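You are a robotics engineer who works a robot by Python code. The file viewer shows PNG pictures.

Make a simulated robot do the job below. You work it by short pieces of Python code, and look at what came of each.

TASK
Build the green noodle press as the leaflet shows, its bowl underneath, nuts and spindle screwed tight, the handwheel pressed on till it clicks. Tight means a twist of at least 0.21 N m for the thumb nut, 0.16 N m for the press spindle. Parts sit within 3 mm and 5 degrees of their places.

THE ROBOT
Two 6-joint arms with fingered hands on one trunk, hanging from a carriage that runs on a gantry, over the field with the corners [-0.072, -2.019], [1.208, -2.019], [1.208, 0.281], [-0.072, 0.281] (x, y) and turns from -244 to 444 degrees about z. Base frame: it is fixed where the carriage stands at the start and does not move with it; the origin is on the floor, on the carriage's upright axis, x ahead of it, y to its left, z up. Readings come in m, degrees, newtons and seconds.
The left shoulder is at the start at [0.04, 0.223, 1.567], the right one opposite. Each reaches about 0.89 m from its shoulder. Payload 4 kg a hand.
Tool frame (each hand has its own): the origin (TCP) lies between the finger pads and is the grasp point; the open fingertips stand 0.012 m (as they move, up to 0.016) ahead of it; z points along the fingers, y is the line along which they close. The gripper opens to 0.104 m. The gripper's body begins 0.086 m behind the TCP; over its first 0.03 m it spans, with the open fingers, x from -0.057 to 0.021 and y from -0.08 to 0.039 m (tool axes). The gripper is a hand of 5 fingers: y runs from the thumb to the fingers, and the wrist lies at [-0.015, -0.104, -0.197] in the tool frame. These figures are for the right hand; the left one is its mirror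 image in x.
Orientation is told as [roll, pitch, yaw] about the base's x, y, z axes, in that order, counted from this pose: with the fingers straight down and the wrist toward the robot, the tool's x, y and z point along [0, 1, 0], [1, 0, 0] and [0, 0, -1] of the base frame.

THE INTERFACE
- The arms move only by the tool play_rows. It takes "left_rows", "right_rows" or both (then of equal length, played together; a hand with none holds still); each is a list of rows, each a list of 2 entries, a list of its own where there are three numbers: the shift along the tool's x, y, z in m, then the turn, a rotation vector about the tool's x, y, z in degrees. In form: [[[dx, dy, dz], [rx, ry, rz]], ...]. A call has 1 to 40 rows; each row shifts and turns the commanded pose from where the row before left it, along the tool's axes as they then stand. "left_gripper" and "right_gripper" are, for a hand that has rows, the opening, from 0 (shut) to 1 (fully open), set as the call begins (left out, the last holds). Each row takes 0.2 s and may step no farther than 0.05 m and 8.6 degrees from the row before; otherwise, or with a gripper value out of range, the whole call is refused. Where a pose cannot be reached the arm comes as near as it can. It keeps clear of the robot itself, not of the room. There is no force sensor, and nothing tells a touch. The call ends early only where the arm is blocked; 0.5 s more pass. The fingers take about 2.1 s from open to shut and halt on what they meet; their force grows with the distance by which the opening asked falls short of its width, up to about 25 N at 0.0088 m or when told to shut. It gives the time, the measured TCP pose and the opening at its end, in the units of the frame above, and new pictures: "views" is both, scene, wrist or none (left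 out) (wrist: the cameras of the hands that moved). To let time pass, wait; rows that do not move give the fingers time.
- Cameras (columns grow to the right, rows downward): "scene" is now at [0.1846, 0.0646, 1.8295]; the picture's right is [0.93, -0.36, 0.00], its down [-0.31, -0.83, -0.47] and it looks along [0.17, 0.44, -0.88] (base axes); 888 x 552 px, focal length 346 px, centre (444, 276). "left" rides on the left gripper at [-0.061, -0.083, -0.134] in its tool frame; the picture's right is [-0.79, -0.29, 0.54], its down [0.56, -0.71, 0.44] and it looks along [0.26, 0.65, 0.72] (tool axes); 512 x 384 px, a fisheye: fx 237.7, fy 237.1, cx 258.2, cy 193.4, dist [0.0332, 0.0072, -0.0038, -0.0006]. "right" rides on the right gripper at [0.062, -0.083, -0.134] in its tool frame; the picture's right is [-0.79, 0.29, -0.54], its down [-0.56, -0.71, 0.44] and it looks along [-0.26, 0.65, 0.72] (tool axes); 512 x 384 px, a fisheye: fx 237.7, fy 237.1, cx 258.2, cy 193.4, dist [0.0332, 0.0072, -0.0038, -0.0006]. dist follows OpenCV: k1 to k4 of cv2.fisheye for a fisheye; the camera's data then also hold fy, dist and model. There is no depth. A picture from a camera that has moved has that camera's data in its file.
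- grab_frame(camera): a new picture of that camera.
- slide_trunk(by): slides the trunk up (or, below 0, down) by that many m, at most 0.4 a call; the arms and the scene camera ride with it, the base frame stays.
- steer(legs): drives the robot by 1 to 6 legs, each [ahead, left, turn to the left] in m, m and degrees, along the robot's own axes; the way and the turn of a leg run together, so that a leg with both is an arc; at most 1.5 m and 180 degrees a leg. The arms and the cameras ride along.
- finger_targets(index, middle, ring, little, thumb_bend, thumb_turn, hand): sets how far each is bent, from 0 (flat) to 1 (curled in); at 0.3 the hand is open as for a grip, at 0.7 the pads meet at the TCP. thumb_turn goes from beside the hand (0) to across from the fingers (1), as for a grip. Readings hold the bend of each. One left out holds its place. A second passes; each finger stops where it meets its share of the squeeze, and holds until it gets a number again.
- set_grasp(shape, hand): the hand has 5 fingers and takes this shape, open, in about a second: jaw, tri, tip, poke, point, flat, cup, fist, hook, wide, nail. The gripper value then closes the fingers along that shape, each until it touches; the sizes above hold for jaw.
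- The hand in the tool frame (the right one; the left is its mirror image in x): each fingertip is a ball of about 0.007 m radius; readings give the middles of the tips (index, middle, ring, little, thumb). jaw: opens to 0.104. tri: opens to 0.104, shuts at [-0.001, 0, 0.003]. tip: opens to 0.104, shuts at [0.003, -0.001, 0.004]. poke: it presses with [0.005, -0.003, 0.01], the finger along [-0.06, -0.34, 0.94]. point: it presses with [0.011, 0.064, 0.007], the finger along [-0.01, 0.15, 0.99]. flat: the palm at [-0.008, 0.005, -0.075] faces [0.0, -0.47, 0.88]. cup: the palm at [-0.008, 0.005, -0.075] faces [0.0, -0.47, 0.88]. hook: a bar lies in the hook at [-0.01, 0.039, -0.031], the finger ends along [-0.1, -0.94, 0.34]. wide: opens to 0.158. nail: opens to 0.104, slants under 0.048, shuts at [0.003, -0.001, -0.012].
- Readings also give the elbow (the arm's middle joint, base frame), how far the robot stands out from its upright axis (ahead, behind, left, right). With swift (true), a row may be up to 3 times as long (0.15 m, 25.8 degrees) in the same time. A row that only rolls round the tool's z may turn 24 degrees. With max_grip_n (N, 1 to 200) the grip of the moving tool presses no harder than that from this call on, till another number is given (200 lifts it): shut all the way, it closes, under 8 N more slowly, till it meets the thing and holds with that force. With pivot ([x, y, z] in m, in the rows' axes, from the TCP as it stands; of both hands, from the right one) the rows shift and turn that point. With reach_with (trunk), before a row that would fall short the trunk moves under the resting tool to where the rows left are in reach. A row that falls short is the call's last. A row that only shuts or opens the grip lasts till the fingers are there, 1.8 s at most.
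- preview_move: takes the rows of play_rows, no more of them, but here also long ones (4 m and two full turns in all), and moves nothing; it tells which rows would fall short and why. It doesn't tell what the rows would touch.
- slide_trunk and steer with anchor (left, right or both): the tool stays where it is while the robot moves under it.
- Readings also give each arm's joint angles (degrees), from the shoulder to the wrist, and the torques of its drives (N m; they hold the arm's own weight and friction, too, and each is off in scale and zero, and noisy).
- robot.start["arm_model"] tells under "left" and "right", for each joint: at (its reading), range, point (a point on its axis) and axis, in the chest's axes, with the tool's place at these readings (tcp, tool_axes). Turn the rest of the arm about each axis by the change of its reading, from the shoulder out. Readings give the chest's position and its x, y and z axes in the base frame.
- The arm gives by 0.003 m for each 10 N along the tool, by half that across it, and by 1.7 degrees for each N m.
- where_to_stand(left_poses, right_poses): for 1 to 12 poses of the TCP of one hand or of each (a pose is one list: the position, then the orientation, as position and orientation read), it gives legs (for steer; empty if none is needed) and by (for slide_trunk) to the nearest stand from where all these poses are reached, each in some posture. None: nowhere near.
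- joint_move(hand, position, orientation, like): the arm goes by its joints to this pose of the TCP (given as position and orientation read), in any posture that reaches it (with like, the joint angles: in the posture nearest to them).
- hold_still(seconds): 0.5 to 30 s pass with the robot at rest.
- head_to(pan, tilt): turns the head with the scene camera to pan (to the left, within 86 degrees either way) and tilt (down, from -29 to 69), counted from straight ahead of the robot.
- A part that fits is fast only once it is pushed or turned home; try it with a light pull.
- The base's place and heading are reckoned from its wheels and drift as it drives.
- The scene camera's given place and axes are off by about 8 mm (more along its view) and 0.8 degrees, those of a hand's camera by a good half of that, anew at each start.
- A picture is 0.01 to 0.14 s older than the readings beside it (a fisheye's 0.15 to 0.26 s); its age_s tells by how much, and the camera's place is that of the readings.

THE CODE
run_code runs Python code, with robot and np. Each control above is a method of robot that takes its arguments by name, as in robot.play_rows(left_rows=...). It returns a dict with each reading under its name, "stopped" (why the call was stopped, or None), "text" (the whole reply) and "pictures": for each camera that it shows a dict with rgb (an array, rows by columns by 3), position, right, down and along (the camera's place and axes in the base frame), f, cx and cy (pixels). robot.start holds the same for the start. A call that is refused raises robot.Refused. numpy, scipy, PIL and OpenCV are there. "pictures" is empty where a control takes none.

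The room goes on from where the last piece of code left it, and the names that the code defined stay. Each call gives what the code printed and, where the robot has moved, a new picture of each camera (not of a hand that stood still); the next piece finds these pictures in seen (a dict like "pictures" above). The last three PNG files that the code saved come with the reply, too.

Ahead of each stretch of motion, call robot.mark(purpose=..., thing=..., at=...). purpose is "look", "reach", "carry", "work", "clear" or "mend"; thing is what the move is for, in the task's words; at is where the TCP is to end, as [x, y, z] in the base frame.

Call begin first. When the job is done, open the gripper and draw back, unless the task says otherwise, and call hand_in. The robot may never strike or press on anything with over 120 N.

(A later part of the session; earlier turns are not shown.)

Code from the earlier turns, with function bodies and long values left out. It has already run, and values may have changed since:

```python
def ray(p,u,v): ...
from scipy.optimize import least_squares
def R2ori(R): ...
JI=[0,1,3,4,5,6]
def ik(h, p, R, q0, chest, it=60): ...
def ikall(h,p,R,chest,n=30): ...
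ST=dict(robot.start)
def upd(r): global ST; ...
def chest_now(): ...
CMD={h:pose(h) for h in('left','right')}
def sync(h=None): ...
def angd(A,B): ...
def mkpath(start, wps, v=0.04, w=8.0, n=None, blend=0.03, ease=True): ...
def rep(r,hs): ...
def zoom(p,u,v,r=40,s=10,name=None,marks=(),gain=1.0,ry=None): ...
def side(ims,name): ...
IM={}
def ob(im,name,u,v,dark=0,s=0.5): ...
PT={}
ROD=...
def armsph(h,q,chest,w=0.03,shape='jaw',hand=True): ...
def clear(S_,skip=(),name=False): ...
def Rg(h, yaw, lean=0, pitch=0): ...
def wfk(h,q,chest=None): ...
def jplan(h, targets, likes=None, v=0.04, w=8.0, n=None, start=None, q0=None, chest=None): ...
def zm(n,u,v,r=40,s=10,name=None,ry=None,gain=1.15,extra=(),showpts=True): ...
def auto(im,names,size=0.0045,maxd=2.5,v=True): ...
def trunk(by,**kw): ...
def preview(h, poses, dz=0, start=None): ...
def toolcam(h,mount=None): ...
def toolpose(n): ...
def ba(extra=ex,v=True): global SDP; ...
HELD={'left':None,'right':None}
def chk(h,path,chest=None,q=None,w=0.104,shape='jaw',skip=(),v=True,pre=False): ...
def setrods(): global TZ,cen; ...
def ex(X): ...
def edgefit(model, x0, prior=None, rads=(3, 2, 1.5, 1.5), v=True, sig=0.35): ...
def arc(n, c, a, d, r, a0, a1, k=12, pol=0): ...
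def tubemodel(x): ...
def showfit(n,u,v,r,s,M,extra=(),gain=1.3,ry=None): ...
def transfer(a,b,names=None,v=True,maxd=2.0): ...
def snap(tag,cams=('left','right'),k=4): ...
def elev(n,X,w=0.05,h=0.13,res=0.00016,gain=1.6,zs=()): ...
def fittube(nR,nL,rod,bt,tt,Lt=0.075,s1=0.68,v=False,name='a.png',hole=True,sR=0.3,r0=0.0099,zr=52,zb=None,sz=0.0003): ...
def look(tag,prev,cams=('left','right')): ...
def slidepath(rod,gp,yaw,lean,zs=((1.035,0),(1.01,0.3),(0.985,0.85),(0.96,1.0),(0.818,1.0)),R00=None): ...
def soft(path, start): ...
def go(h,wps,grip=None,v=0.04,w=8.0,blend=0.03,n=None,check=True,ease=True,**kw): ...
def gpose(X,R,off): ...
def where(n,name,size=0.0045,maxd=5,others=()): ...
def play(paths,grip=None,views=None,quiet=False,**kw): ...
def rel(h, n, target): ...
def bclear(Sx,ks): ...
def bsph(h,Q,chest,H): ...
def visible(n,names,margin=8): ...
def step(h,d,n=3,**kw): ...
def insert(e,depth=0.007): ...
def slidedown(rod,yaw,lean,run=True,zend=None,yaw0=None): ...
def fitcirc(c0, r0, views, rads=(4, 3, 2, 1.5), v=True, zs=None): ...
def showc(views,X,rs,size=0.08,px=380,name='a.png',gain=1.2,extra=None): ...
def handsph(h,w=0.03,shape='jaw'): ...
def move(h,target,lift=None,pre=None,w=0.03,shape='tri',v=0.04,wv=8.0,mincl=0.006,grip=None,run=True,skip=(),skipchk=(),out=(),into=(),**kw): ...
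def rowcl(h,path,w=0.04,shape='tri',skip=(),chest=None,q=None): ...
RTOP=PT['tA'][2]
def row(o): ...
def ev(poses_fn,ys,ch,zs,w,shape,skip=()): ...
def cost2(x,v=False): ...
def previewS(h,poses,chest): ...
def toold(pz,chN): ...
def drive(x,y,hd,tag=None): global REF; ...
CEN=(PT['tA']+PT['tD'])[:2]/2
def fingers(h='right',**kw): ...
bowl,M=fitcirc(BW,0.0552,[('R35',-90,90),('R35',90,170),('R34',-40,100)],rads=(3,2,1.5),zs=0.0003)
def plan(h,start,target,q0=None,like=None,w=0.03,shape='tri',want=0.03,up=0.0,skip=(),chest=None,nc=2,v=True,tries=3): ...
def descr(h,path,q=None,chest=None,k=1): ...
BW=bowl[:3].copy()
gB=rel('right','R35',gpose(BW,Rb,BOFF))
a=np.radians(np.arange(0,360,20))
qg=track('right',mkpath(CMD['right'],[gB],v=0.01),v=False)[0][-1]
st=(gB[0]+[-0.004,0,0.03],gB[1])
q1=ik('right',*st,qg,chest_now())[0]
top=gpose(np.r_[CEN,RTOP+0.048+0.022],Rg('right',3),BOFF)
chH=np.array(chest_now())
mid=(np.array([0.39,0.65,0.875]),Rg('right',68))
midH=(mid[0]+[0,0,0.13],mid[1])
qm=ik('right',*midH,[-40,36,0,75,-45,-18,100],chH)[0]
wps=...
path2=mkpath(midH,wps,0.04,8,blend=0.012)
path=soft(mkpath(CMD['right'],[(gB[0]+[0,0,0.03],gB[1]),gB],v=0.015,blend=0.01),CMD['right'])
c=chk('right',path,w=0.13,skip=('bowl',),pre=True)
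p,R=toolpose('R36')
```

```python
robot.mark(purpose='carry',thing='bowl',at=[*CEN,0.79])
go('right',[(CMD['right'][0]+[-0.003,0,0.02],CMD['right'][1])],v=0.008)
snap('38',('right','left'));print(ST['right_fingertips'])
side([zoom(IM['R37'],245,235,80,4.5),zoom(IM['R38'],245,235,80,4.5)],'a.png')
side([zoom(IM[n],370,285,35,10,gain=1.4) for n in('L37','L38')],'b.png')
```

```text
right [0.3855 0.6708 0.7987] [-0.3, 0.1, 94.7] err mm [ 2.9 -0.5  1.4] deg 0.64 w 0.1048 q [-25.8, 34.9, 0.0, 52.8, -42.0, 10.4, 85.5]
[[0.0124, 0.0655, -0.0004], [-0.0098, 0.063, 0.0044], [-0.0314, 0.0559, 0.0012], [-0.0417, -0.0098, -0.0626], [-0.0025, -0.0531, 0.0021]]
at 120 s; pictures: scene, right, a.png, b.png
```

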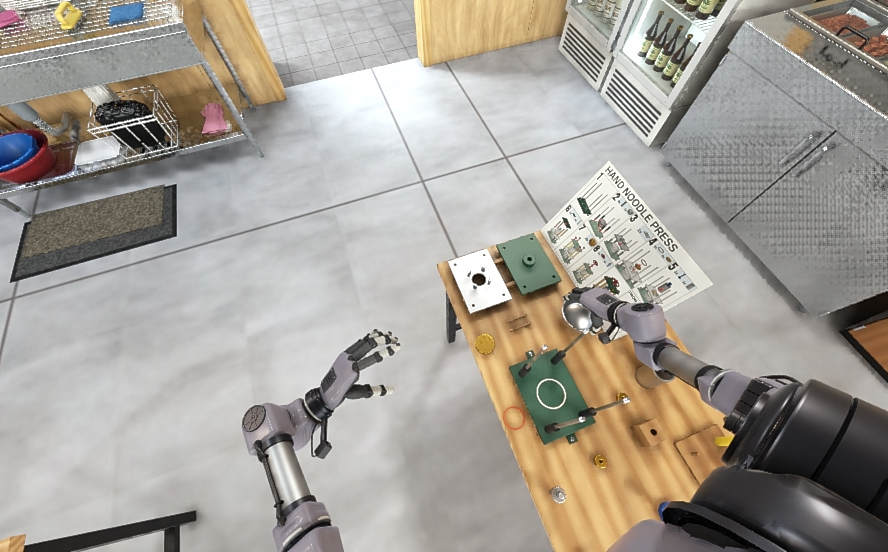

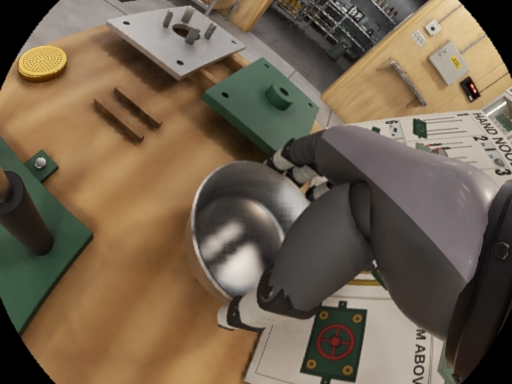

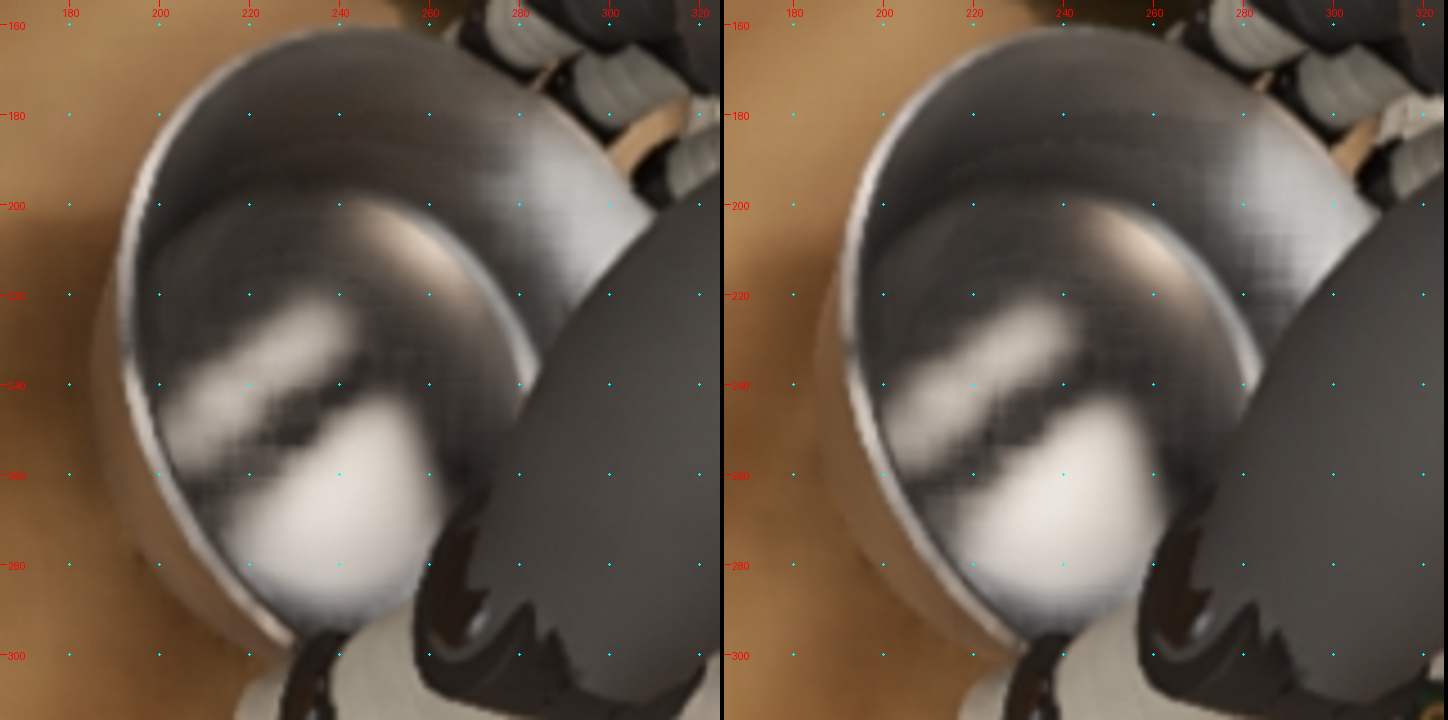

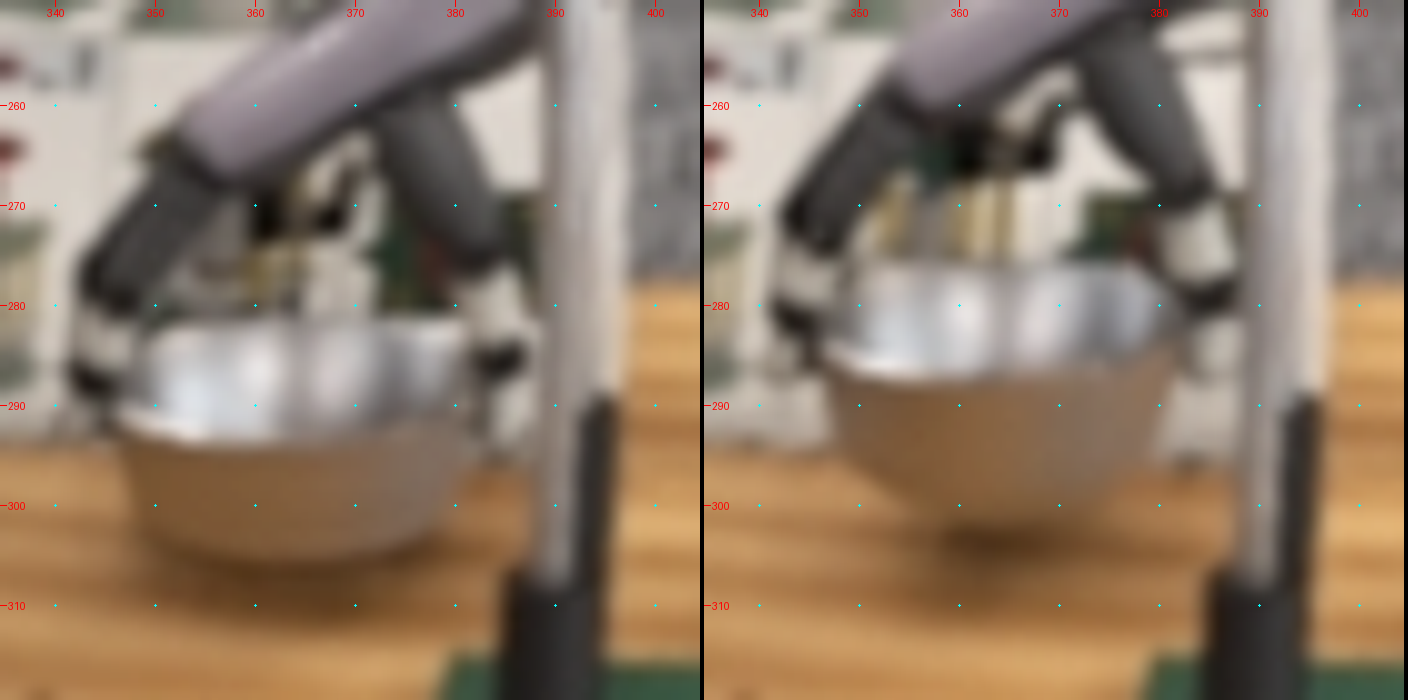

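```python
def fitheld(n,c0,r0,arcs,tilt0=(0,0),sr=0.0002,st_=0.05,sc=(0.01,0.01,0.01),v=True):
    # circle fixed in the tool frame, seen by the hand's own camera
    tc=toolcam(IM[n]['cam'])
    def model(x):
        d=np.array([x[4]*10,x[5]*10,-1.]);return sum([arc(n,tc,x[:3],d,x[3],a[0],a[1],max(6,int((a[1]-a[0])/7)),a[2] if len(a)>2 else 0) for a in arcs],[])
    x=edgefit(model,np.r_[c0,r0,np.array(tilt0)/10],prior=lambda y:np.r_[(y[3]-r0)/sr,(y[4:6]*10-tilt0)/st_,(y[:3]-c0)/sc],rads=(3,2,1.5,1.5),v=v)
    d=np.array([x[4]*10,x[5]*10,-1.]);return x[:3],d/np.linalg.norm(d),model(x)
bc,bd,M=fitheld('R38',np.array([-0.003,0.008,-0.013]),0.055,[(-30,110),(130,190)],(0,0.03))
print(bc,bd);showfit('R38',245,235,90,4.5,M).save('a.png')
trunk(0.135)
chH=np.array(chest_now());mid=(np.array([0.385,0.655,1.0]),Rg('right',66));qm=ik('right',*mid,[-40,36,0,75,-45,-18,100],chH)[0];print(qm.round())
q0=np.array(ST['right_joint angles']);BH=np.vstack([np.c_[bc[0]+0.053*np.cos(a),bc[1]+0.053*np.sin(a),bc[2]+0*a,0.004+0*a],np.c_[bc[0]+0.038*np.cos(a),bc[1]+0.038*np.sin(a),bc[2]+0.044+0*a,0.005+0*a]]);HELD['right']=BH
for s in np.linspace(0,1,7):
    q=q0+(qm-q0)*s;p,R=wfk('right',q);print(p.round(3),R2ori(R).round(),clear(armsph('right',q,chH,0.11),('bowl',),True),clear(np.c_[BH[:,:3]@R.T+p,BH[:,3]],('bowl',),True))
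```

```text
fit mm [ -4.5    7.86 -10.36  55.     0.53   1.42] sd [0.88 0.55 1.25 0.2  2.78 0.84] rms 0.71
[-0.0045  0.0079 -0.0104] [ 0.0053  0.0142 -0.9999]
trunk [-0.0656, 0.2489, 1.6172] 0.13660000000000005
left [-0.1452  0.6618  1.1462] [-50.2, -50.5, 56.6] err mm [ 0.8 -0.   0.1] deg 0.29 w 0.1037 q [19.9, -8.1, 0.0, 55.0, 90.3, -90.9, -75.3]
right [0.3862 0.6704 0.9327] [-0.2, 0.1, 94.9] err mm [ 3.6 -0.9  0.4] deg 0.65 w 0.1048 q [-25.7, 34.8, 0.0, 52.5, -41.7, 10.6, 85.1]
[-40.  38.   0.  85. -16. -29.  89.]
[0.386 0.671 0.934] [-0.  0. 95.] (np.float64(0.06213565907999531), 'D') (np.float64(0.08164185833882545), 'leaflet')
[0.39  0.678 0.948] [-1. -2. 90.] (np.float64(0.0648886218663686), 'D') (np.float64(0.08354158560612666), 'leaflet')
[0.393 0.681 0.96 ] [-1. -3. 85.] (np.float64(0.06998039861689333), 'D') (np.float64(0.08668477491040369), 'leaflet')
[0.394 0.68  0.972] [-1. -3. 80.] (np.float64(0.0768588973295607), 'D') (np.float64(0.09105661724105406), 'leaflet')
[0.393 0.676 0.982] [-0. -3. 75.] (np.float64(0.08496311077127258), 'D') (np.float64(0.09609492308941983), 'leaflet')
[0.39  0.667 0.992] [-0. -2. 71.] (np.float64(0.0888255626923805), 'D') (np.float64(0.09035817177839628), 'D')
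[0.385 0.655 1.   ] [-0.  0. 66.] (np.float64(0.07923316865656406), 'D') (np.float64(0.08021245643874803), 'D')
at 122 s; pictures: scene, right, left, a.png
```

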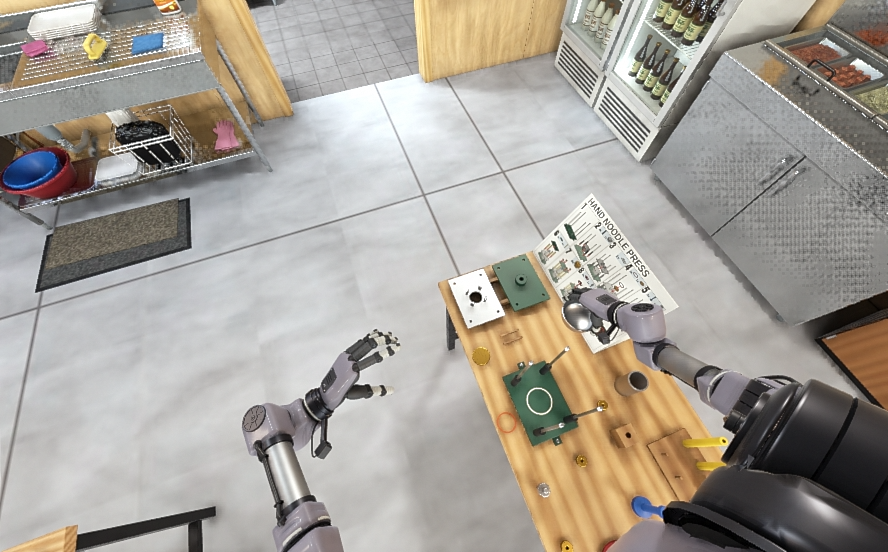

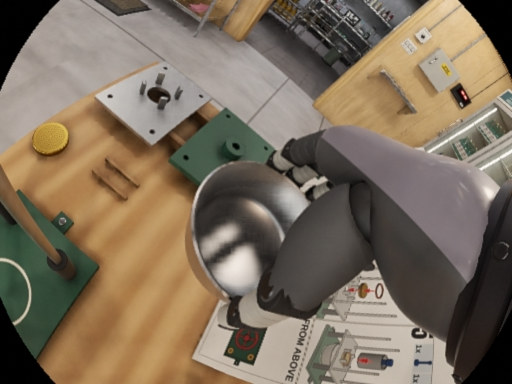

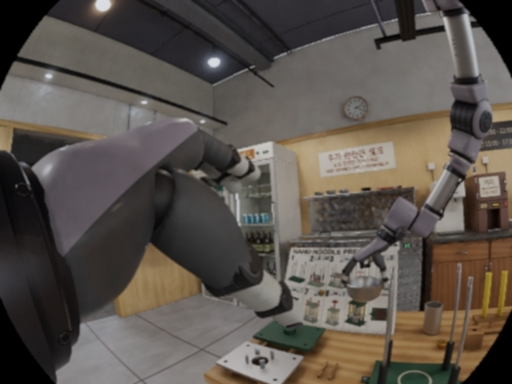

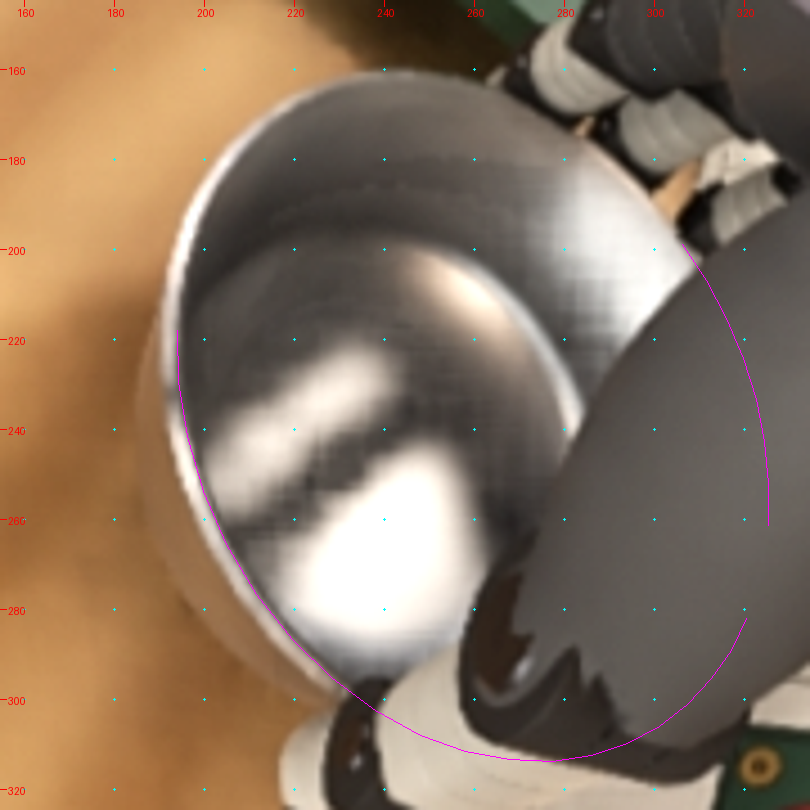

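```python
def ptcirc(c,uv,c0,r0,d0,sr=0.0002,st_=0.05,sc=(0.01,0.01,0.01)):
    uv=np.array(uv,float);c0=np.array(c0,float);d0=np.array(d0,float)
    def f(x):
        d=d0+[x[4],x[5],0];d=d/np.linalg.norm(d);o=[]
        for u,v in uv:
            a,b=ray(c,u,v);X=a+b*((x[:3]-a)@d)/(b@d);o.append((np.linalg.norm(X-x[:3])-x[3])/0.0004)
        return np.r_[o,(x[3]-r0)/sr,x[4:6]/st_,(x[:3]-c0)/sc]
    s=least_squares(f,np.r_[c0,r0,0,0],x_scale=[0.001]*4+[0.01]*2);x=s.x;d=d0+[x[4],x[5],0]
    print('circle',(x[:4]*1e3).round(1),'tilt',np.degrees(x[4:6]).round(1),'sd',(np.sqrt(np.diag(np.linalg.inv(s.jac.T@s.jac)))[:3]*1e3).round(1),'rms',np.sqrt((s.fun[:len(uv)]**2).mean()).round(2));return x[:3],d/np.linalg.norm(d),x[3]
bc,bd,_=ptcirc(toolcam('right'),[(190.5,222),(191.8,200),(197,186),(206,173),(220,163.5),(240,160),(260,163.5),(280,173.5),(295,186),(308,201),(192.5,243),(199,262),(208,278),(218,290.5),(229,299.5)],[-0.003,0.008,-0.012],0.0552,[0,0,-1],sc=(0.01,0.01,0.002))
r=upd(robot.joint_move(hand='right',position=mid[0].tolist(),orientation=[0,0,66],like=qm.tolist()));CMD['right']=mid;rep(r,['right'])
top=gpose(np.r_[CEN,RTOP+0.048+0.018],Rg('right',3),bc)
path=move('right',top,w=0.11,shape='jaw',up=3,skip=('bowl',),want=0.025,run=False,like=[-36,-3,0,117,-38,-94,109]);descr('right',path,k=2)
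play({'right':path});snap('39',('right','left'))
zm('R39',160,260,150,4.5,'a.png',ry=120)
```

```text
circle [ -1.1   4.4 -15.4  55.3] tilt [-0.   2.9] sd [0.3 0.9 1.3] rms 0.78
Traceback (most recent call last):
  File "code92", line 12, in <module>
    r=upd(robot.joint_move(hand='right',position=mid[0].tolist(),orientation=[0,0,66],like=qm.tolist()));CMD['right']=mid;rep(r,['right'])
          ~~~~~~~~~~~~~~~~^^^^^^^^^^^^^^^^^^^^^^^^^^^^^^^^^^^^^^^^^^^^^^^^^^^^^^^^^^^^^^^^^^^^^^^^^^^^^
Refused: it found no way there; nothing moved
at 122 s; pictures: scene
```

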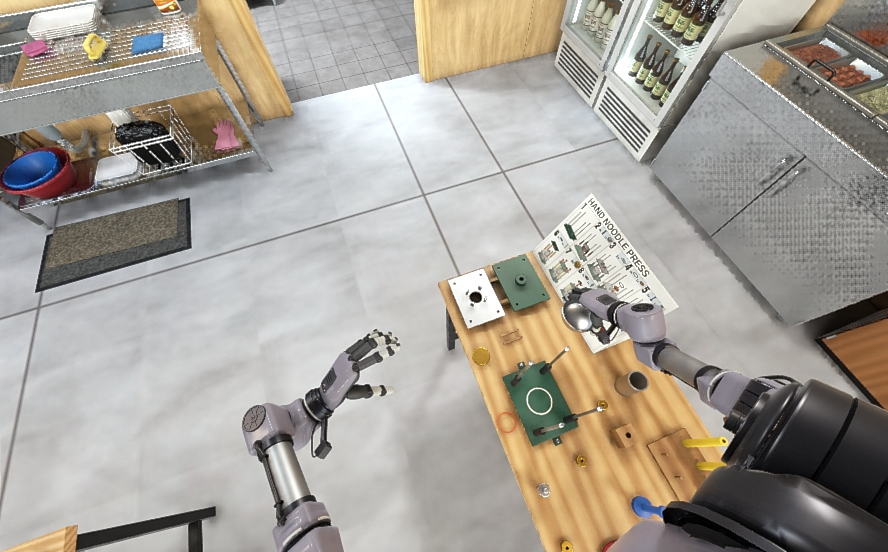

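```python
q0=ik('right',*CMD['right'],ST['right_joint angles'],chH)[0];print(q0.round(1),ST['right_joint angles'])
good=[]
for dq in ([-4,1,8,0,-35,6],[-8,2,16,0,-35,10],[-10,2,20,8,-35,6],[-2,0,6,0,-30,0],[-6,1,14,-5,-35,14],[-12,3,26,15,-38,4],[0,0,0,0,-30,0]):
    for n in(4,5,6,7):
        q1=q0.copy();q1[JI]+=dq;path=[wfk('right',q0+(q1-q0)*s) for s in np.arange(1,n+1)/n]
        if max(angd(a[1],b[1]) for a,b in zip([CMD['right']]+path[:-1],path))>8.5: continue
        t=preview('right',path).split('\n')[0]
        print(dq,n,path[-1][0].round(3),R2ori(path[-1][1]).round(),'OK' if 'every' in t else t[28:110])
        if 'every' in t: good.append((dq,n,path))
```

```text
[-25.5  34.1   0.   52.7 -39.4  10.2  82.5] [-25.7, 34.8, 0.0, 52.5, -41.7, 10.6, 85.1]
[-4, 1, 8, 0, -35, 6] 4 [0.481 0.661 0.964] [-21.  -4.  73.]  row 2, 3, 4 (row 2: the arm can't take that pose from this posture; short by 0.00
[-4, 1, 8, 0, -35, 6] 5 [0.481 0.661 0.964] [-21.  -4.  73.] OK
[-4, 1, 8, 0, -35, 6] 6 [0.481 0.661 0.964] [-21.  -4.  73.]  row 4 (row 4: the arm can't take that pose from this posture; short by 0.016 m an
[-4, 1, 8, 0, -35, 6] 7 [0.481 0.661 0.964] [-21.  -4.  73.]  row 4, 5, 6 (row 4: the arm can't take that pose from this posture; short by 0.01
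[-8, 2, 16, 0, -35, 10] 4 [0.447 0.67  0.981] [-16.  -6.  75.] OK
[-8, 2, 16, 0, -35, 10] 5 [0.447 0.67  0.981] [-16.  -6.  75.] OK
[-8, 2, 16, 0, -35, 10] 6 [0.447 0.67  0.981] [-16.  -6.  75.] OK
[-8, 2, 16, 0, -35, 10] 7 [0.447 0.67  0.981] [-16.  -6.  75.] OK
[-10, 2, 20, 8, -35, 6] 4 [0.432 0.659 0.98 ] [-12.  -4.  73.]  row 2 (row 2: the arm can't take that pose from this posture; short by 0.006 m an
[-10, 2, 20, 8, -35, 6] 5 [0.432 0.659 0.98 ] [-12.  -4.  73.]  row 3, 4, 5 (row 3: the arm can't take that pose from this posture; short by 0.00
[-10, 2, 20, 8, -35, 6] 6 [0.432 0.659 0.98 ] [-12.  -4.  73.]  row 4, 5, 6 (row 4: the arm can't take that pose from this posture; short by 0.01
[-10, 2, 20, 8, -35, 6] 7 [0.432 0.659 0.98 ] [-12.  -4.  73.] OK
[-2, 0, 6, 0, -30, 0] 4 [0.465 0.668 0.952] [-21.  -2.  79.]  row 3, 4 (row 3: the arm can't take that pose from this posture; short by 0.021 m
[-2, 0, 6, 0, -30, 0] 5 [0.465 0.668 0.952] [-21.  -2.  79.]  row 3, 4, 5 (row 3: the arm can't take that pose from this posture; short by 0.00
[-2, 0, 6, 0, -30, 0] 6 [0.465 0.668 0.952] [-21.  -2.  79.]  row 4, 5, 6 (row 4: the arm can't take that pose from this posture; short by 0.01
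[-2, 0, 6, 0, -30, 0] 7 [0.465 0.668 0.952] [-21.  -2.  79.] OK
[-6, 1, 14, -5, -35, 14] 4 [0.442 0.681 0.979] [-16.  -8.  74.] OK
[-6, 1, 14, -5, -35, 14] 5 [0.442 0.681 0.979] [-16.  -8.  74.] OK
[-6, 1, 14, -5, -35, 14] 6 [0.442 0.681 0.979] [-16.  -8.  74.] OK
[-6, 1, 14, -5, -35, 14] 7 [0.442 0.681 0.979] [-16.  -8.  74.]  row 4 (row 4: the arm can't take that pose from this posture; short by 0.008 m an
[-12, 3, 26, 15, -38, 4] 4 [0.416 0.661 0.991] [-8. -3. 71.] OK
[-12, 3, 26, 15, -38, 4] 5 [0.416 0.661 0.991] [-8. -3. 71.]  row 3, 4, 5 (row 3: the arm can't take that pose from this posture; short by 0.01
[-12, 3, 26, 15, -38, 4] 6 [0.416 0.661 0.991] [-8. -3. 71.]  row 3, 4, 5, 6 (row 3: the arm can't take that pose from this posture; short by 0
[-12, 3, 26, 15, -38, 4] 7 [0.416 0.661 0.991] [-8. -3. 71.]  row 4, 5, 6, 7 (row 4: the arm can't take that pose from this posture; short by 0
[0, 0, 0, 0, -30, 0] 4 [0.495 0.654 0.943] [-24.  -0.  76.]  row 3, 4 (row 3: the arm can't take that pose from this posture; short by 0.028 m
[0, 0, 0, 0, -30, 0] 5 [0.495 0.654 0.943] [-24.  -0.  76.]  row 3, 4, 5 (row 3: the arm can't take that pose from this posture; short by 0.01
[0, 0, 0, 0, -30, 0] 6 [0.495 0.654 0.943] [-24.  -0.  76.] OK
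[0, 0, 0, 0, -30, 0] 7 [0.495 0.654 0.943] [-24.  -0.  76.]  row 5 (row 5: the arm can't take that pose from this posture; short by 0.014 m an
at 122 s; pictures: scene
```

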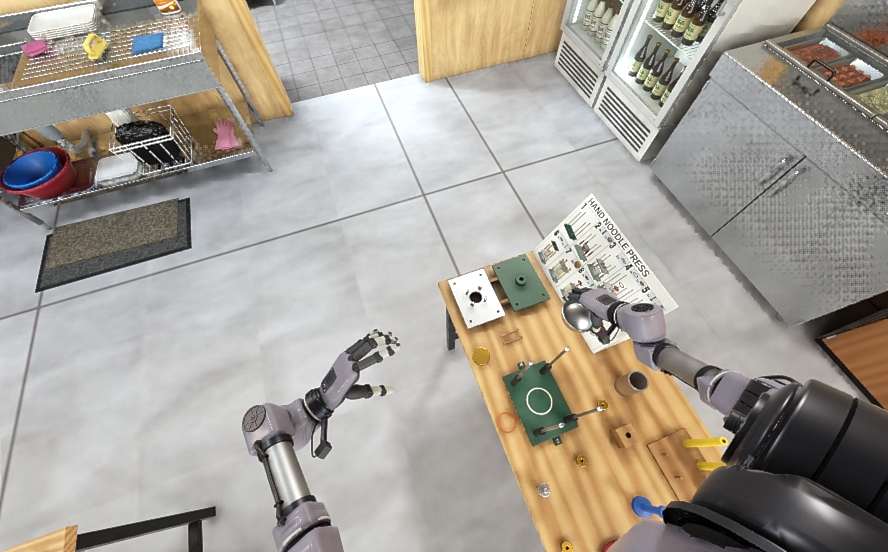

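```python
top=gpose(np.r_[CEN,RTOP+0.048+0.018],Rg('right',3),bc);good=[]
for dq in ([-8,2,16,0,-35,10],[-12,3,24,0,-30,14],[-14,4,28,5,-30,12],[-14,4,30,10,-35,10],[-12,3,26,15,-38,4],[-16,5,32,0,-30,18],[-16,5,34,15,-36,8]):
    q1=q0.copy();q1[JI]+=dq;e_=wfk('right',q1)
    rest=mkpath(e_,plan('right',e_,top,q0=q1,like=[-36,-3,0,117,-38,-94,109],w=0.11,shape='jaw',up=1.5,skip=('bowl',),want=0.025),0.035,7,blend=0,ease=False)
    o=[]
    for n in(4,5,6):
        path=[wfk('right',q0+(q1-q0)*s) for s in np.arange(1,n+1)/n]
        if max(angd(a[1],b[1]) for a,b in zip([CMD['right']]+path[:-1],path))>8.5: continue
        t=preview('right',path+rest).split('\n')[0];o.append((n,'every' in t))
        if 'every' in t: good.append((dq,n,path,rest))
    print(dq,e_[0].round(3),R2ori(e_[1]).round(),o)
```

```text
[-8, 2, 16, 0, -35, 10] [0.447 0.67  0.981] [-16.  -6.  75.] [(4, True), (5, True), (6, True)]
[-12, 3, 24, 0, -30, 14] [0.39  0.677 0.997] [-6. -7. 79.] [(4, True), (5, True), (6, True)]
[-14, 4, 28, 5, -30, 12] [0.377 0.675 1.006] [-3. -6. 78.] [(4, True), (5, True), (6, False)]
[-14, 4, 30, 10, -35, 10] [0.384 0.675 1.009] [-4. -6. 74.] [(4, False), (5, False), (6, False)]
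[-12, 3, 26, 15, -38, 4] [0.416 0.661 0.991] [-8. -3. 71.] [(4, True), (5, False), (6, False)]
[-16, 5, 32, 0, -30, 18] [0.353 0.68  1.024] [-1. -8. 80.] [(4, True), (5, True), (6, True)]
[-16, 5, 34, 15, -36, 8] [0.372 0.67  1.017] [-2. -4. 74.] [(4, False), (5, False), (6, False)]
at 122 s; pictures: scene
```

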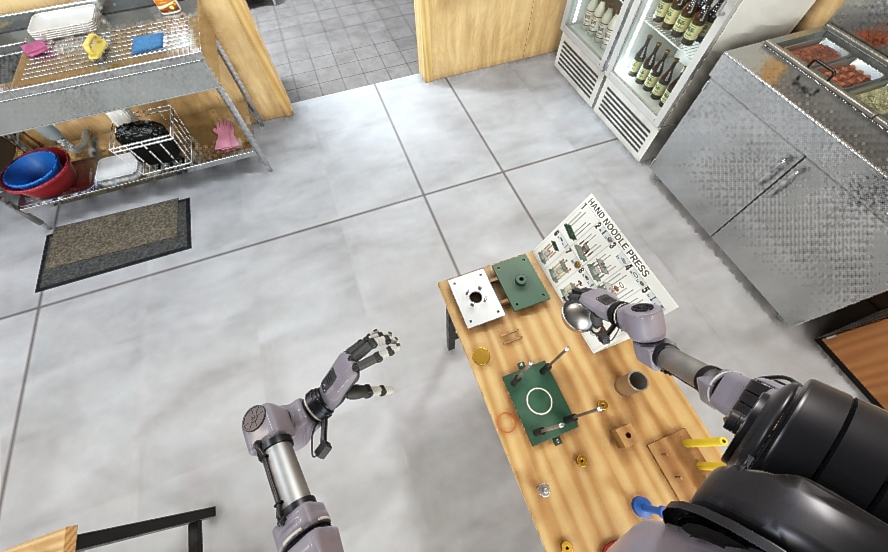

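```python
dq,n,path,rest=[g_ for g_ in good if g_[0]==[-16,5,32,0,-30,18] and g_[1]==5][0]
full=soft(path+rest,CMD['right'])
print([(round(float(clear(np.c_[BH[:,:3]@R.T+p,BH[:,3]],('bowl',))),3)) for p,R in full]);print(preview('right',full).split('\n')[0])
assert min(clear(np.c_[BH[:,:3]@R.T+p,BH[:,3]],('bowl',)) for p,R in full)>0.018
play({'right':full});snap('39',('right','left'))
zm('R39',160,260,150,4.5,'a.png',ry=120)
```

```text
[0.086, 0.085, 0.082, 0.077, 0.069, 0.054, 0.039, 0.028, 0.025, 0.026, 0.028, 0.03, 0.031, 0.028, 0.025, 0.03, 0.043, 0.042]
every row is in reach
right [0.3738 0.6792 0.9805] [-1.9, -4.2, 87.3] err mm [159.9 160.5 -88.6] deg 84.33 w 0.1047 q [-34.8, 41.5, 0.0, 66.4, -75.0, -2.2, 132.4]
time: 123.5
left_position: [-0.1451, 0.6619, 1.1465]
left_orientation: [-50.2, -50.5, 56.6]
left_grip_width: 0.1037
left_shape: jaw
left_bend: [0.3, 0.3, 0.3, 0.3, 0.3, 0.98]
left_fingertips: [[-0.0107, 0.0578, 0.0025], [0.0103, 0.0591, 0.0039], [0.0305, 0.0583, 0.0008], [0.0546, 0.0551, -0.0184], [0.0006, -0.0599, 0.0015]]
left_joint angles: [19.8, -8.2, 0.0, 55.4, 90.2, -90.9, -75.1]
left_joint torques: [11.98, -5.44, -0.94, 7.41, 1.59, -0.33, -0.09]
left_elbow: [-0.2975, 0.3541, 1.3093]
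right_position: [0.3738, 0.6792, 0.9805]
right_orientation: [-1.9, -4.2, 87.3]
right_grip_width: 0.1047
r
Traceback (most recent call last):
  File "code95", line 6, in <module>
    play({'right':full});snap('39',('right','left'))
    ~~~~^^^^^^^^^^^^^^^^
  File "code53", line 6, in play
    r=_play(paths,grip,views,quiet,**kw)
  File "code25", line 23, in play
    rep(r,paths.keys());print(r['text'][:600]);raise RuntimeError('move fell short')
                                               ^^^^^^^^^^^^^^^^^^^^^^^^^^^^^^^^^^^^^
RuntimeError: move fell short
at 124 s; pictures: scene, right
```

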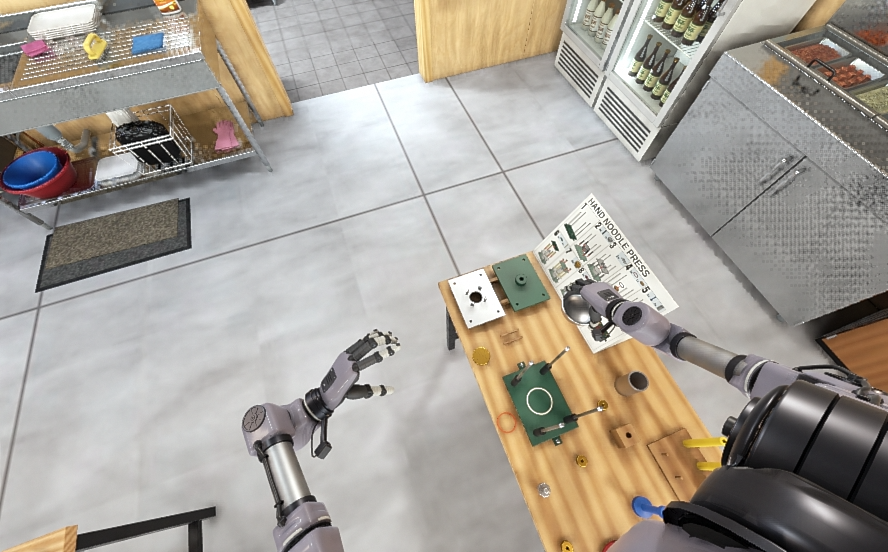

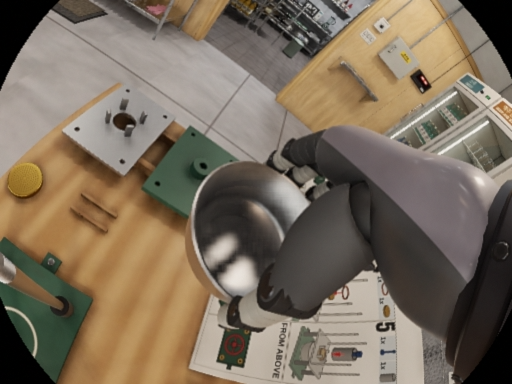

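```python
print(ST['text'][-700:])
sync('right');chH=np.array(chest_now());qn=np.array(ST['right_joint angles']);H0=handsph('right')[:2]
def det(q,h='right'): return bsph(h,np.array([q],float),chH,H0)[3][0]*1e3
print(det(qn),det([-36,-3,0,117,-38,-94,109]))
for d6 in(-15,-10,-5,0,5,10): print(d6,round(det(qn+[0,0,0,0,0,d6,0]),3),round(det(q0+[0,0,0,0,0,d6-10,0]),3))
print([a.round() for a in ikall('right',*CMD['right'],chH,40)])
```

```text
6], [-0.0025, -0.0531, 0.0021]]
right_joint angles: [-34.8, 41.5, 0.0, 66.4, -75.0, -2.2, 132.4]
right_joint torques: [-1.39, 12.62, -0.22, 3.66, 0.39, -0.47, 0.37]
right_elbow: [0.3832, 0.3411, 1.3863]
right hand out of reach, approached as far as the arm can: row 3 (row 3: the arm can't take that pose from this posture; short by 0.006 m and 1.0 degrees)
right joints allow a turn about the tool's z of: [0.0, 0.0]
trunk travel left (down, up): [-0.789, 0.011]
robot x, y, heading: [-0.065, 0.2452, 112.0]
stands out: [0.511, 0.163, 0.286, 0.632]
chest position: [-0.0657, 0.249, 1.6167]
chest axes: [[-0.3726, 0.928, 0.0], [-0.928, -0.3726, 0.0001], [0.0, 0.0, 1.0]]
head pan, tilt: [-41.9, 62.0]
-0.0014593818440423504 -0.6222265513844949
-15 -0.25 -0.181
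-10 -0.168 -0.1
-5 -0.085 -0.017
0 -0.001 0.065
5 0.082 0.147
10 0.165 0.228
[array([-35.,  38.,   0.,  71., -41.,  -6.,  95.]), array([-35.,  42.,   0.,  67., -79.,  -2., 137.]), array([-35.,  40.,   0.,  67., -66.,  -3., 123.])]
at 124 s; pictures: none, as the robot has not moved
```

```python
p0,R0_=wfk('right',qn);dp=CMD['right'][0]-p0;dR=CMD['right'][1]@R0_.T
def fkc(q): p,R=wfk('right',q);return p+dp,dR@R
for dq in([-3,0,8,4,-24,-2],[-4,0,10,10,-26,-6],[-4,-1,10,16,-26,-12]):
    q1=qn.copy();q1[JI]+=dq;path=[fkc(qn+(q1-qn)*s) for s in(0.3,0.55,0.8,1)];e_=path[-1]
    rest=mkpath(e_,plan('right',e_,top,q0=q1,like=[-36,-3,0,117,-38,-94,109],w=0.11,shape='jaw',up=1.5,skip=('bowl',),want=0.027),0.035,7,blend=0,ease=False)
    full=soft(path+rest,CMD['right']);print(dq,e_[0].round(3),R2ori(e_[1]).round(),preview('right',full).split('\n')[0],min(clear(np.c_[BH[:,:3]@R.T+p,BH[:,3]],('bowl',)) for p,R in full),[round(angd(a[1],b[1]),1) for a,b in zip([CMD['right']]+path[:-1],path)])
    if dq[3]==10: keepfull=full
descr('right',keepfull[3:],q=qn+[-4,0,0,10,10,-26,-6],k=2)
```

```text
[-3, 0, 8, 4, -24, -2] [0.4   0.72  1.041] [ -9. -22.  79.] every row is in reach 0.02690309435819362 [np.float64(6.4), np.float64(5.3), np.float64(5.2), np.float64(4.2)]
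[-4, 0, 10, 10, -26, -6] [0.405 0.716 1.045] [ -8. -21.  76.] every row is in reach 0.02703025362889101 [np.float64(6.8), np.float64(5.5), np.float64(5.4), np.float64(4.3)]
[-4, -1, 10, 16, -26, -12] [0.412 0.705 1.036] [ -9. -18.  75.] every row is in reach 0.027933945895175578 [np.float64(6.6), np.float64(5.4), np.float64(5.3), np.float64(4.2)]
[0.405 0.716 1.045] [ -8. -21.  76.] [-39.  42.  77. -65. -28. 127.]
[0.387 0.656 1.023] [ -6. -18.  67.] [-42.  34.  82. -57. -35. 119.]
[0.366 0.611 1.027] [ -4. -15.  54.] [-45.  27.  92. -48. -47. 113.]
[0.345 0.583 1.046] [ -3. -13.  41.] [-45.  22. 101. -41. -61. 109.]
[0.317 0.553 1.064] [-3. -9. 28.] [-44.  16. 110. -35. -75. 107.]
[0.275 0.528 1.072] [-2. -4. 15.] [-41.   8. 115. -34. -85. 107.]
[0.221 0.519 1.07 ] [-0. -0.  4.] [-37.  -3. 115. -38. -91. 110.]
at 124 s; pictures: scene
```

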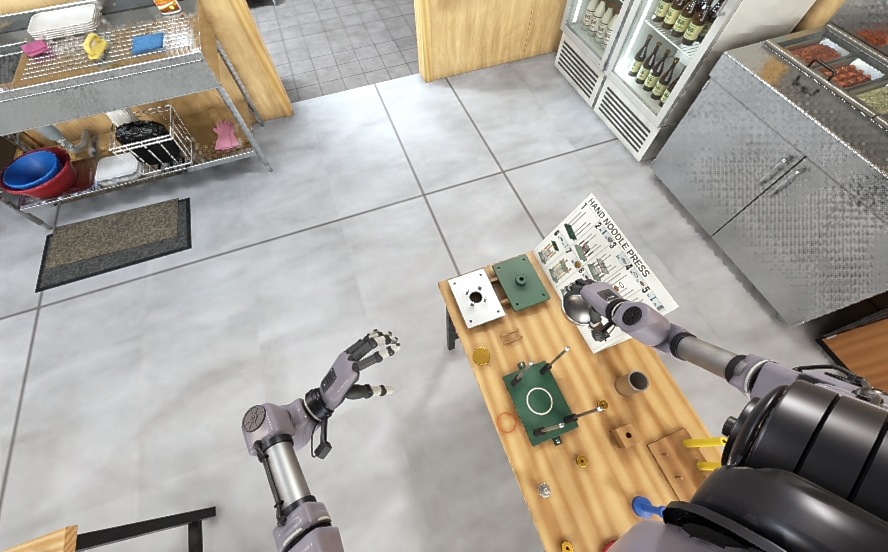

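```python
q1=qn.copy();q1[JI]+=[-4,-1,9,8,-16,-5];path=[fkc(qn+(q1-qn)*s) for s in(0.4,0.72,1)];e_=path[-1]
rest=mkpath(e_,plan('right',e_,top,q0=q1,like=[-36,-3,0,117,-38,-94,109],w=0.11,shape='jaw',up=2,skip=('bowl',),want=0.027),0.035,7,blend=0,ease=False)
full=soft(path+rest,CMD['right']);t=preview('right',full).split('\n')[0];print(t,R2ori(e_[1]))
assert 'every' in t and min(clear(np.c_[BH[:,:3]@R.T+p,BH[:,3]],('bowl',)) for p,R in full)>0.018
play({'right':full});snap('39',('right','left'))
zm('R39',160,260,150,4.5,'a.png',ry=120)
```

```text
every row is in reach [ -3.8372 -14.3162  80.6809]
right [0.217  0.5198 1.0675] [0.1, 0.2, 2.9] err mm [ 3.1  1.1 -1.6] deg 0.25 w 0.1044 q [-35.8, -3.2, 0.0, 114.7, -37.4, -91.3, 110.8]
at 127 s; pictures: scene, right, a.png
```

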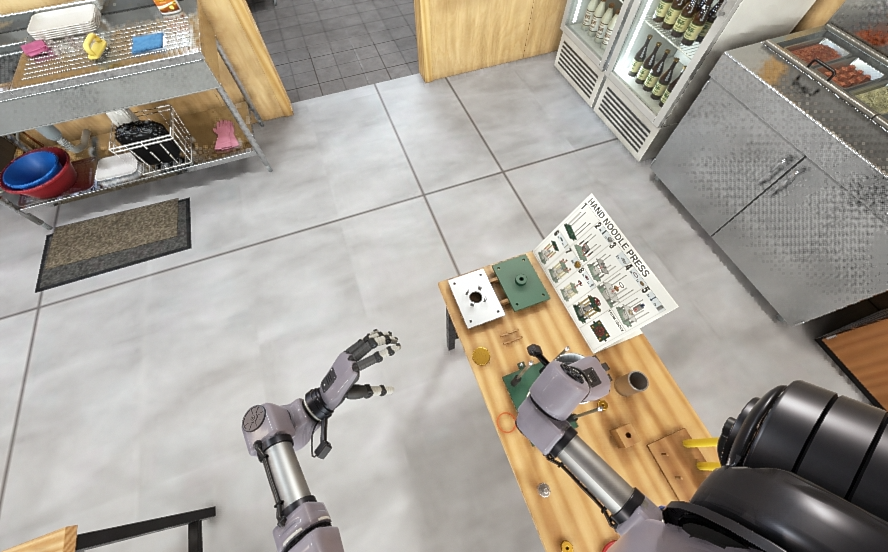

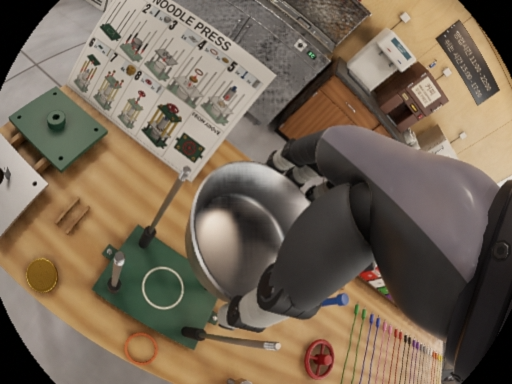

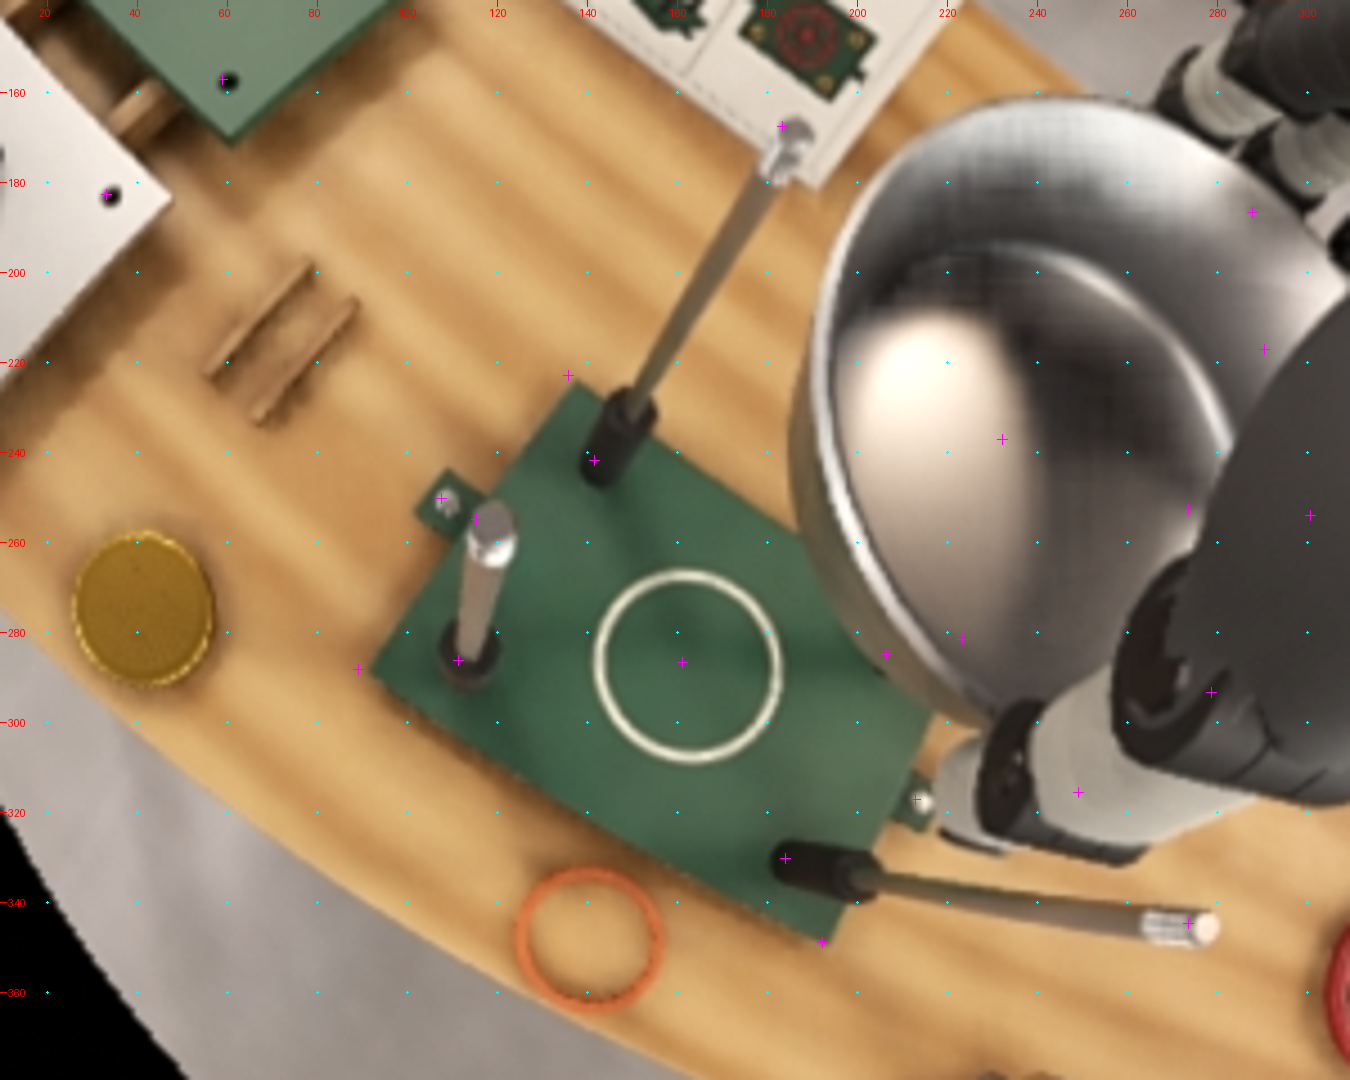

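```python
PNS=np.array([0.001]*3+[0.0012]*3)
for n,u,v,s in [('tD',186.3,169,0.5),('tC',119,256.2,0.5),('tA',277,345.7,0.5),('bD',137.3,223.2,0.5),('bC',91,288.6,0.5),('bA',193.8,349.7,0.5),('sL',108.8,251,0.5),('ringc',162.3,287.3,0.4)]: ob('R39',n,u,v,0,s)
auto('R39',['boss','gA','gB','gC','gD','mB'],maxd=3);ba(ex);setrods();CEN=(PT['tA']+PT['tD'])[:2]/2
p,R=toolpose('R39');print(CEN,p,p-CMD['right'][0],p+R@bc)
tg=rel('right','R39',gpose(np.r_[CEN,0.7514+0.0485+0.135+0.012],Rg('right',3),bc))
path=soft(mkpath(CMD['right'],[(np.r_[tg[0][:2],1.04],tg[1]),tg],v=0.025),CMD['right'])
c=chk('right',path,w=0.115,shape='jaw',skip=('bowl',),pre=True)
for dz in(0,0.04,0.08,0.12,0.147):
    ch=chH-[0,0,dz,0];print(dz,clear(armsph('right',c['Q'][-1],ch,0.115,'jaw'),('bowl',),True),clear(armsph('right',c['Q'][-1],ch,0.125,'tri'),('bowl',),True))
Q=c['Q'][-1];Sx=armsph('right',Q,chH-[0,0,0.14,0],0.125,'jaw')
for k in 'ABCD':
    d=np.hypot(*(Sx[:,:2]-ROD[k]).T)-Sx[:,3]-0.004;d[Sx[:,2]-Sx[:,3]>RTOP]=9;i=d.argmin();print(k,d[i].round(3),Sx[i])
```

```text
R39 boss(1.6,0.5) gA(1.4,0.6) gB(1.3,0.7) gC(1.4,0.6) gD(1.5,0.7) mB(1.3,0.6)
cost 169.0 nobs 556
scene [ 7.3  2.8 20.3] [-0.14 -0.47  0.58] sd [1.9 1.8 1.1] [0.09 0.1  0.07]
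left [-1.7  5.4  0.8] [-0.27  0.23  0.04] sd [0.8 0.9 0.8] [0.08 0.08 0.06]
right [0.3 0.6 3.5] [-0.15  0.83 -0.27] sd [0.4 0.4 0.6] [0.04 0.04 0.05]
drift {0: [-1.43, 0.57, -0.03], 1: [0.3, 1.19, -0.07], 2: [-0.27, -0.33, -0.01], 3: [0.0, 0.0, 0.0]}
[0.218  0.5163] [0.2166 0.5209 1.0677] [ 0.0028  0.0022 -0.0014] [0.2211 0.52   1.0831]
chk right n 9 err 0.0001 margin 18 step 5 clear 0.013 B row 7 end [-28.  -3.   0.  83. -40. -73. 126.] held 0.025 A row 7 | every row is in reach
0 (np.float64(0.013516417536301499), 'B') (np.float64(0.0209437892315365), 'A')
0.04 (np.float64(0.007809974075255972), 'A') (np.float64(0.007809974075255972), 'A')
0.08 (np.float64(0.007809974075255972), 'A') (np.float64(0.007809974075255972), 'A')
0.12 (np.float64(0.007809974075255972), 'A') (np.float64(0.007809974075255972), 'A')
0.147 (np.float64(0.007809974075255972), 'A') (np.float64(0.007809974075255972), 'A')
A 0.008 [0.1671 0.473  0.9121 0.0198]
B 0.014 [0.2661 0.4691 0.8431 0.0103]
C 0.028 [0.1191 0.5727 0.9323 0.02  ]
D 0.047 [0.2674 0.5302 0.833  0.0101]
at 127 s; pictures: scene
```

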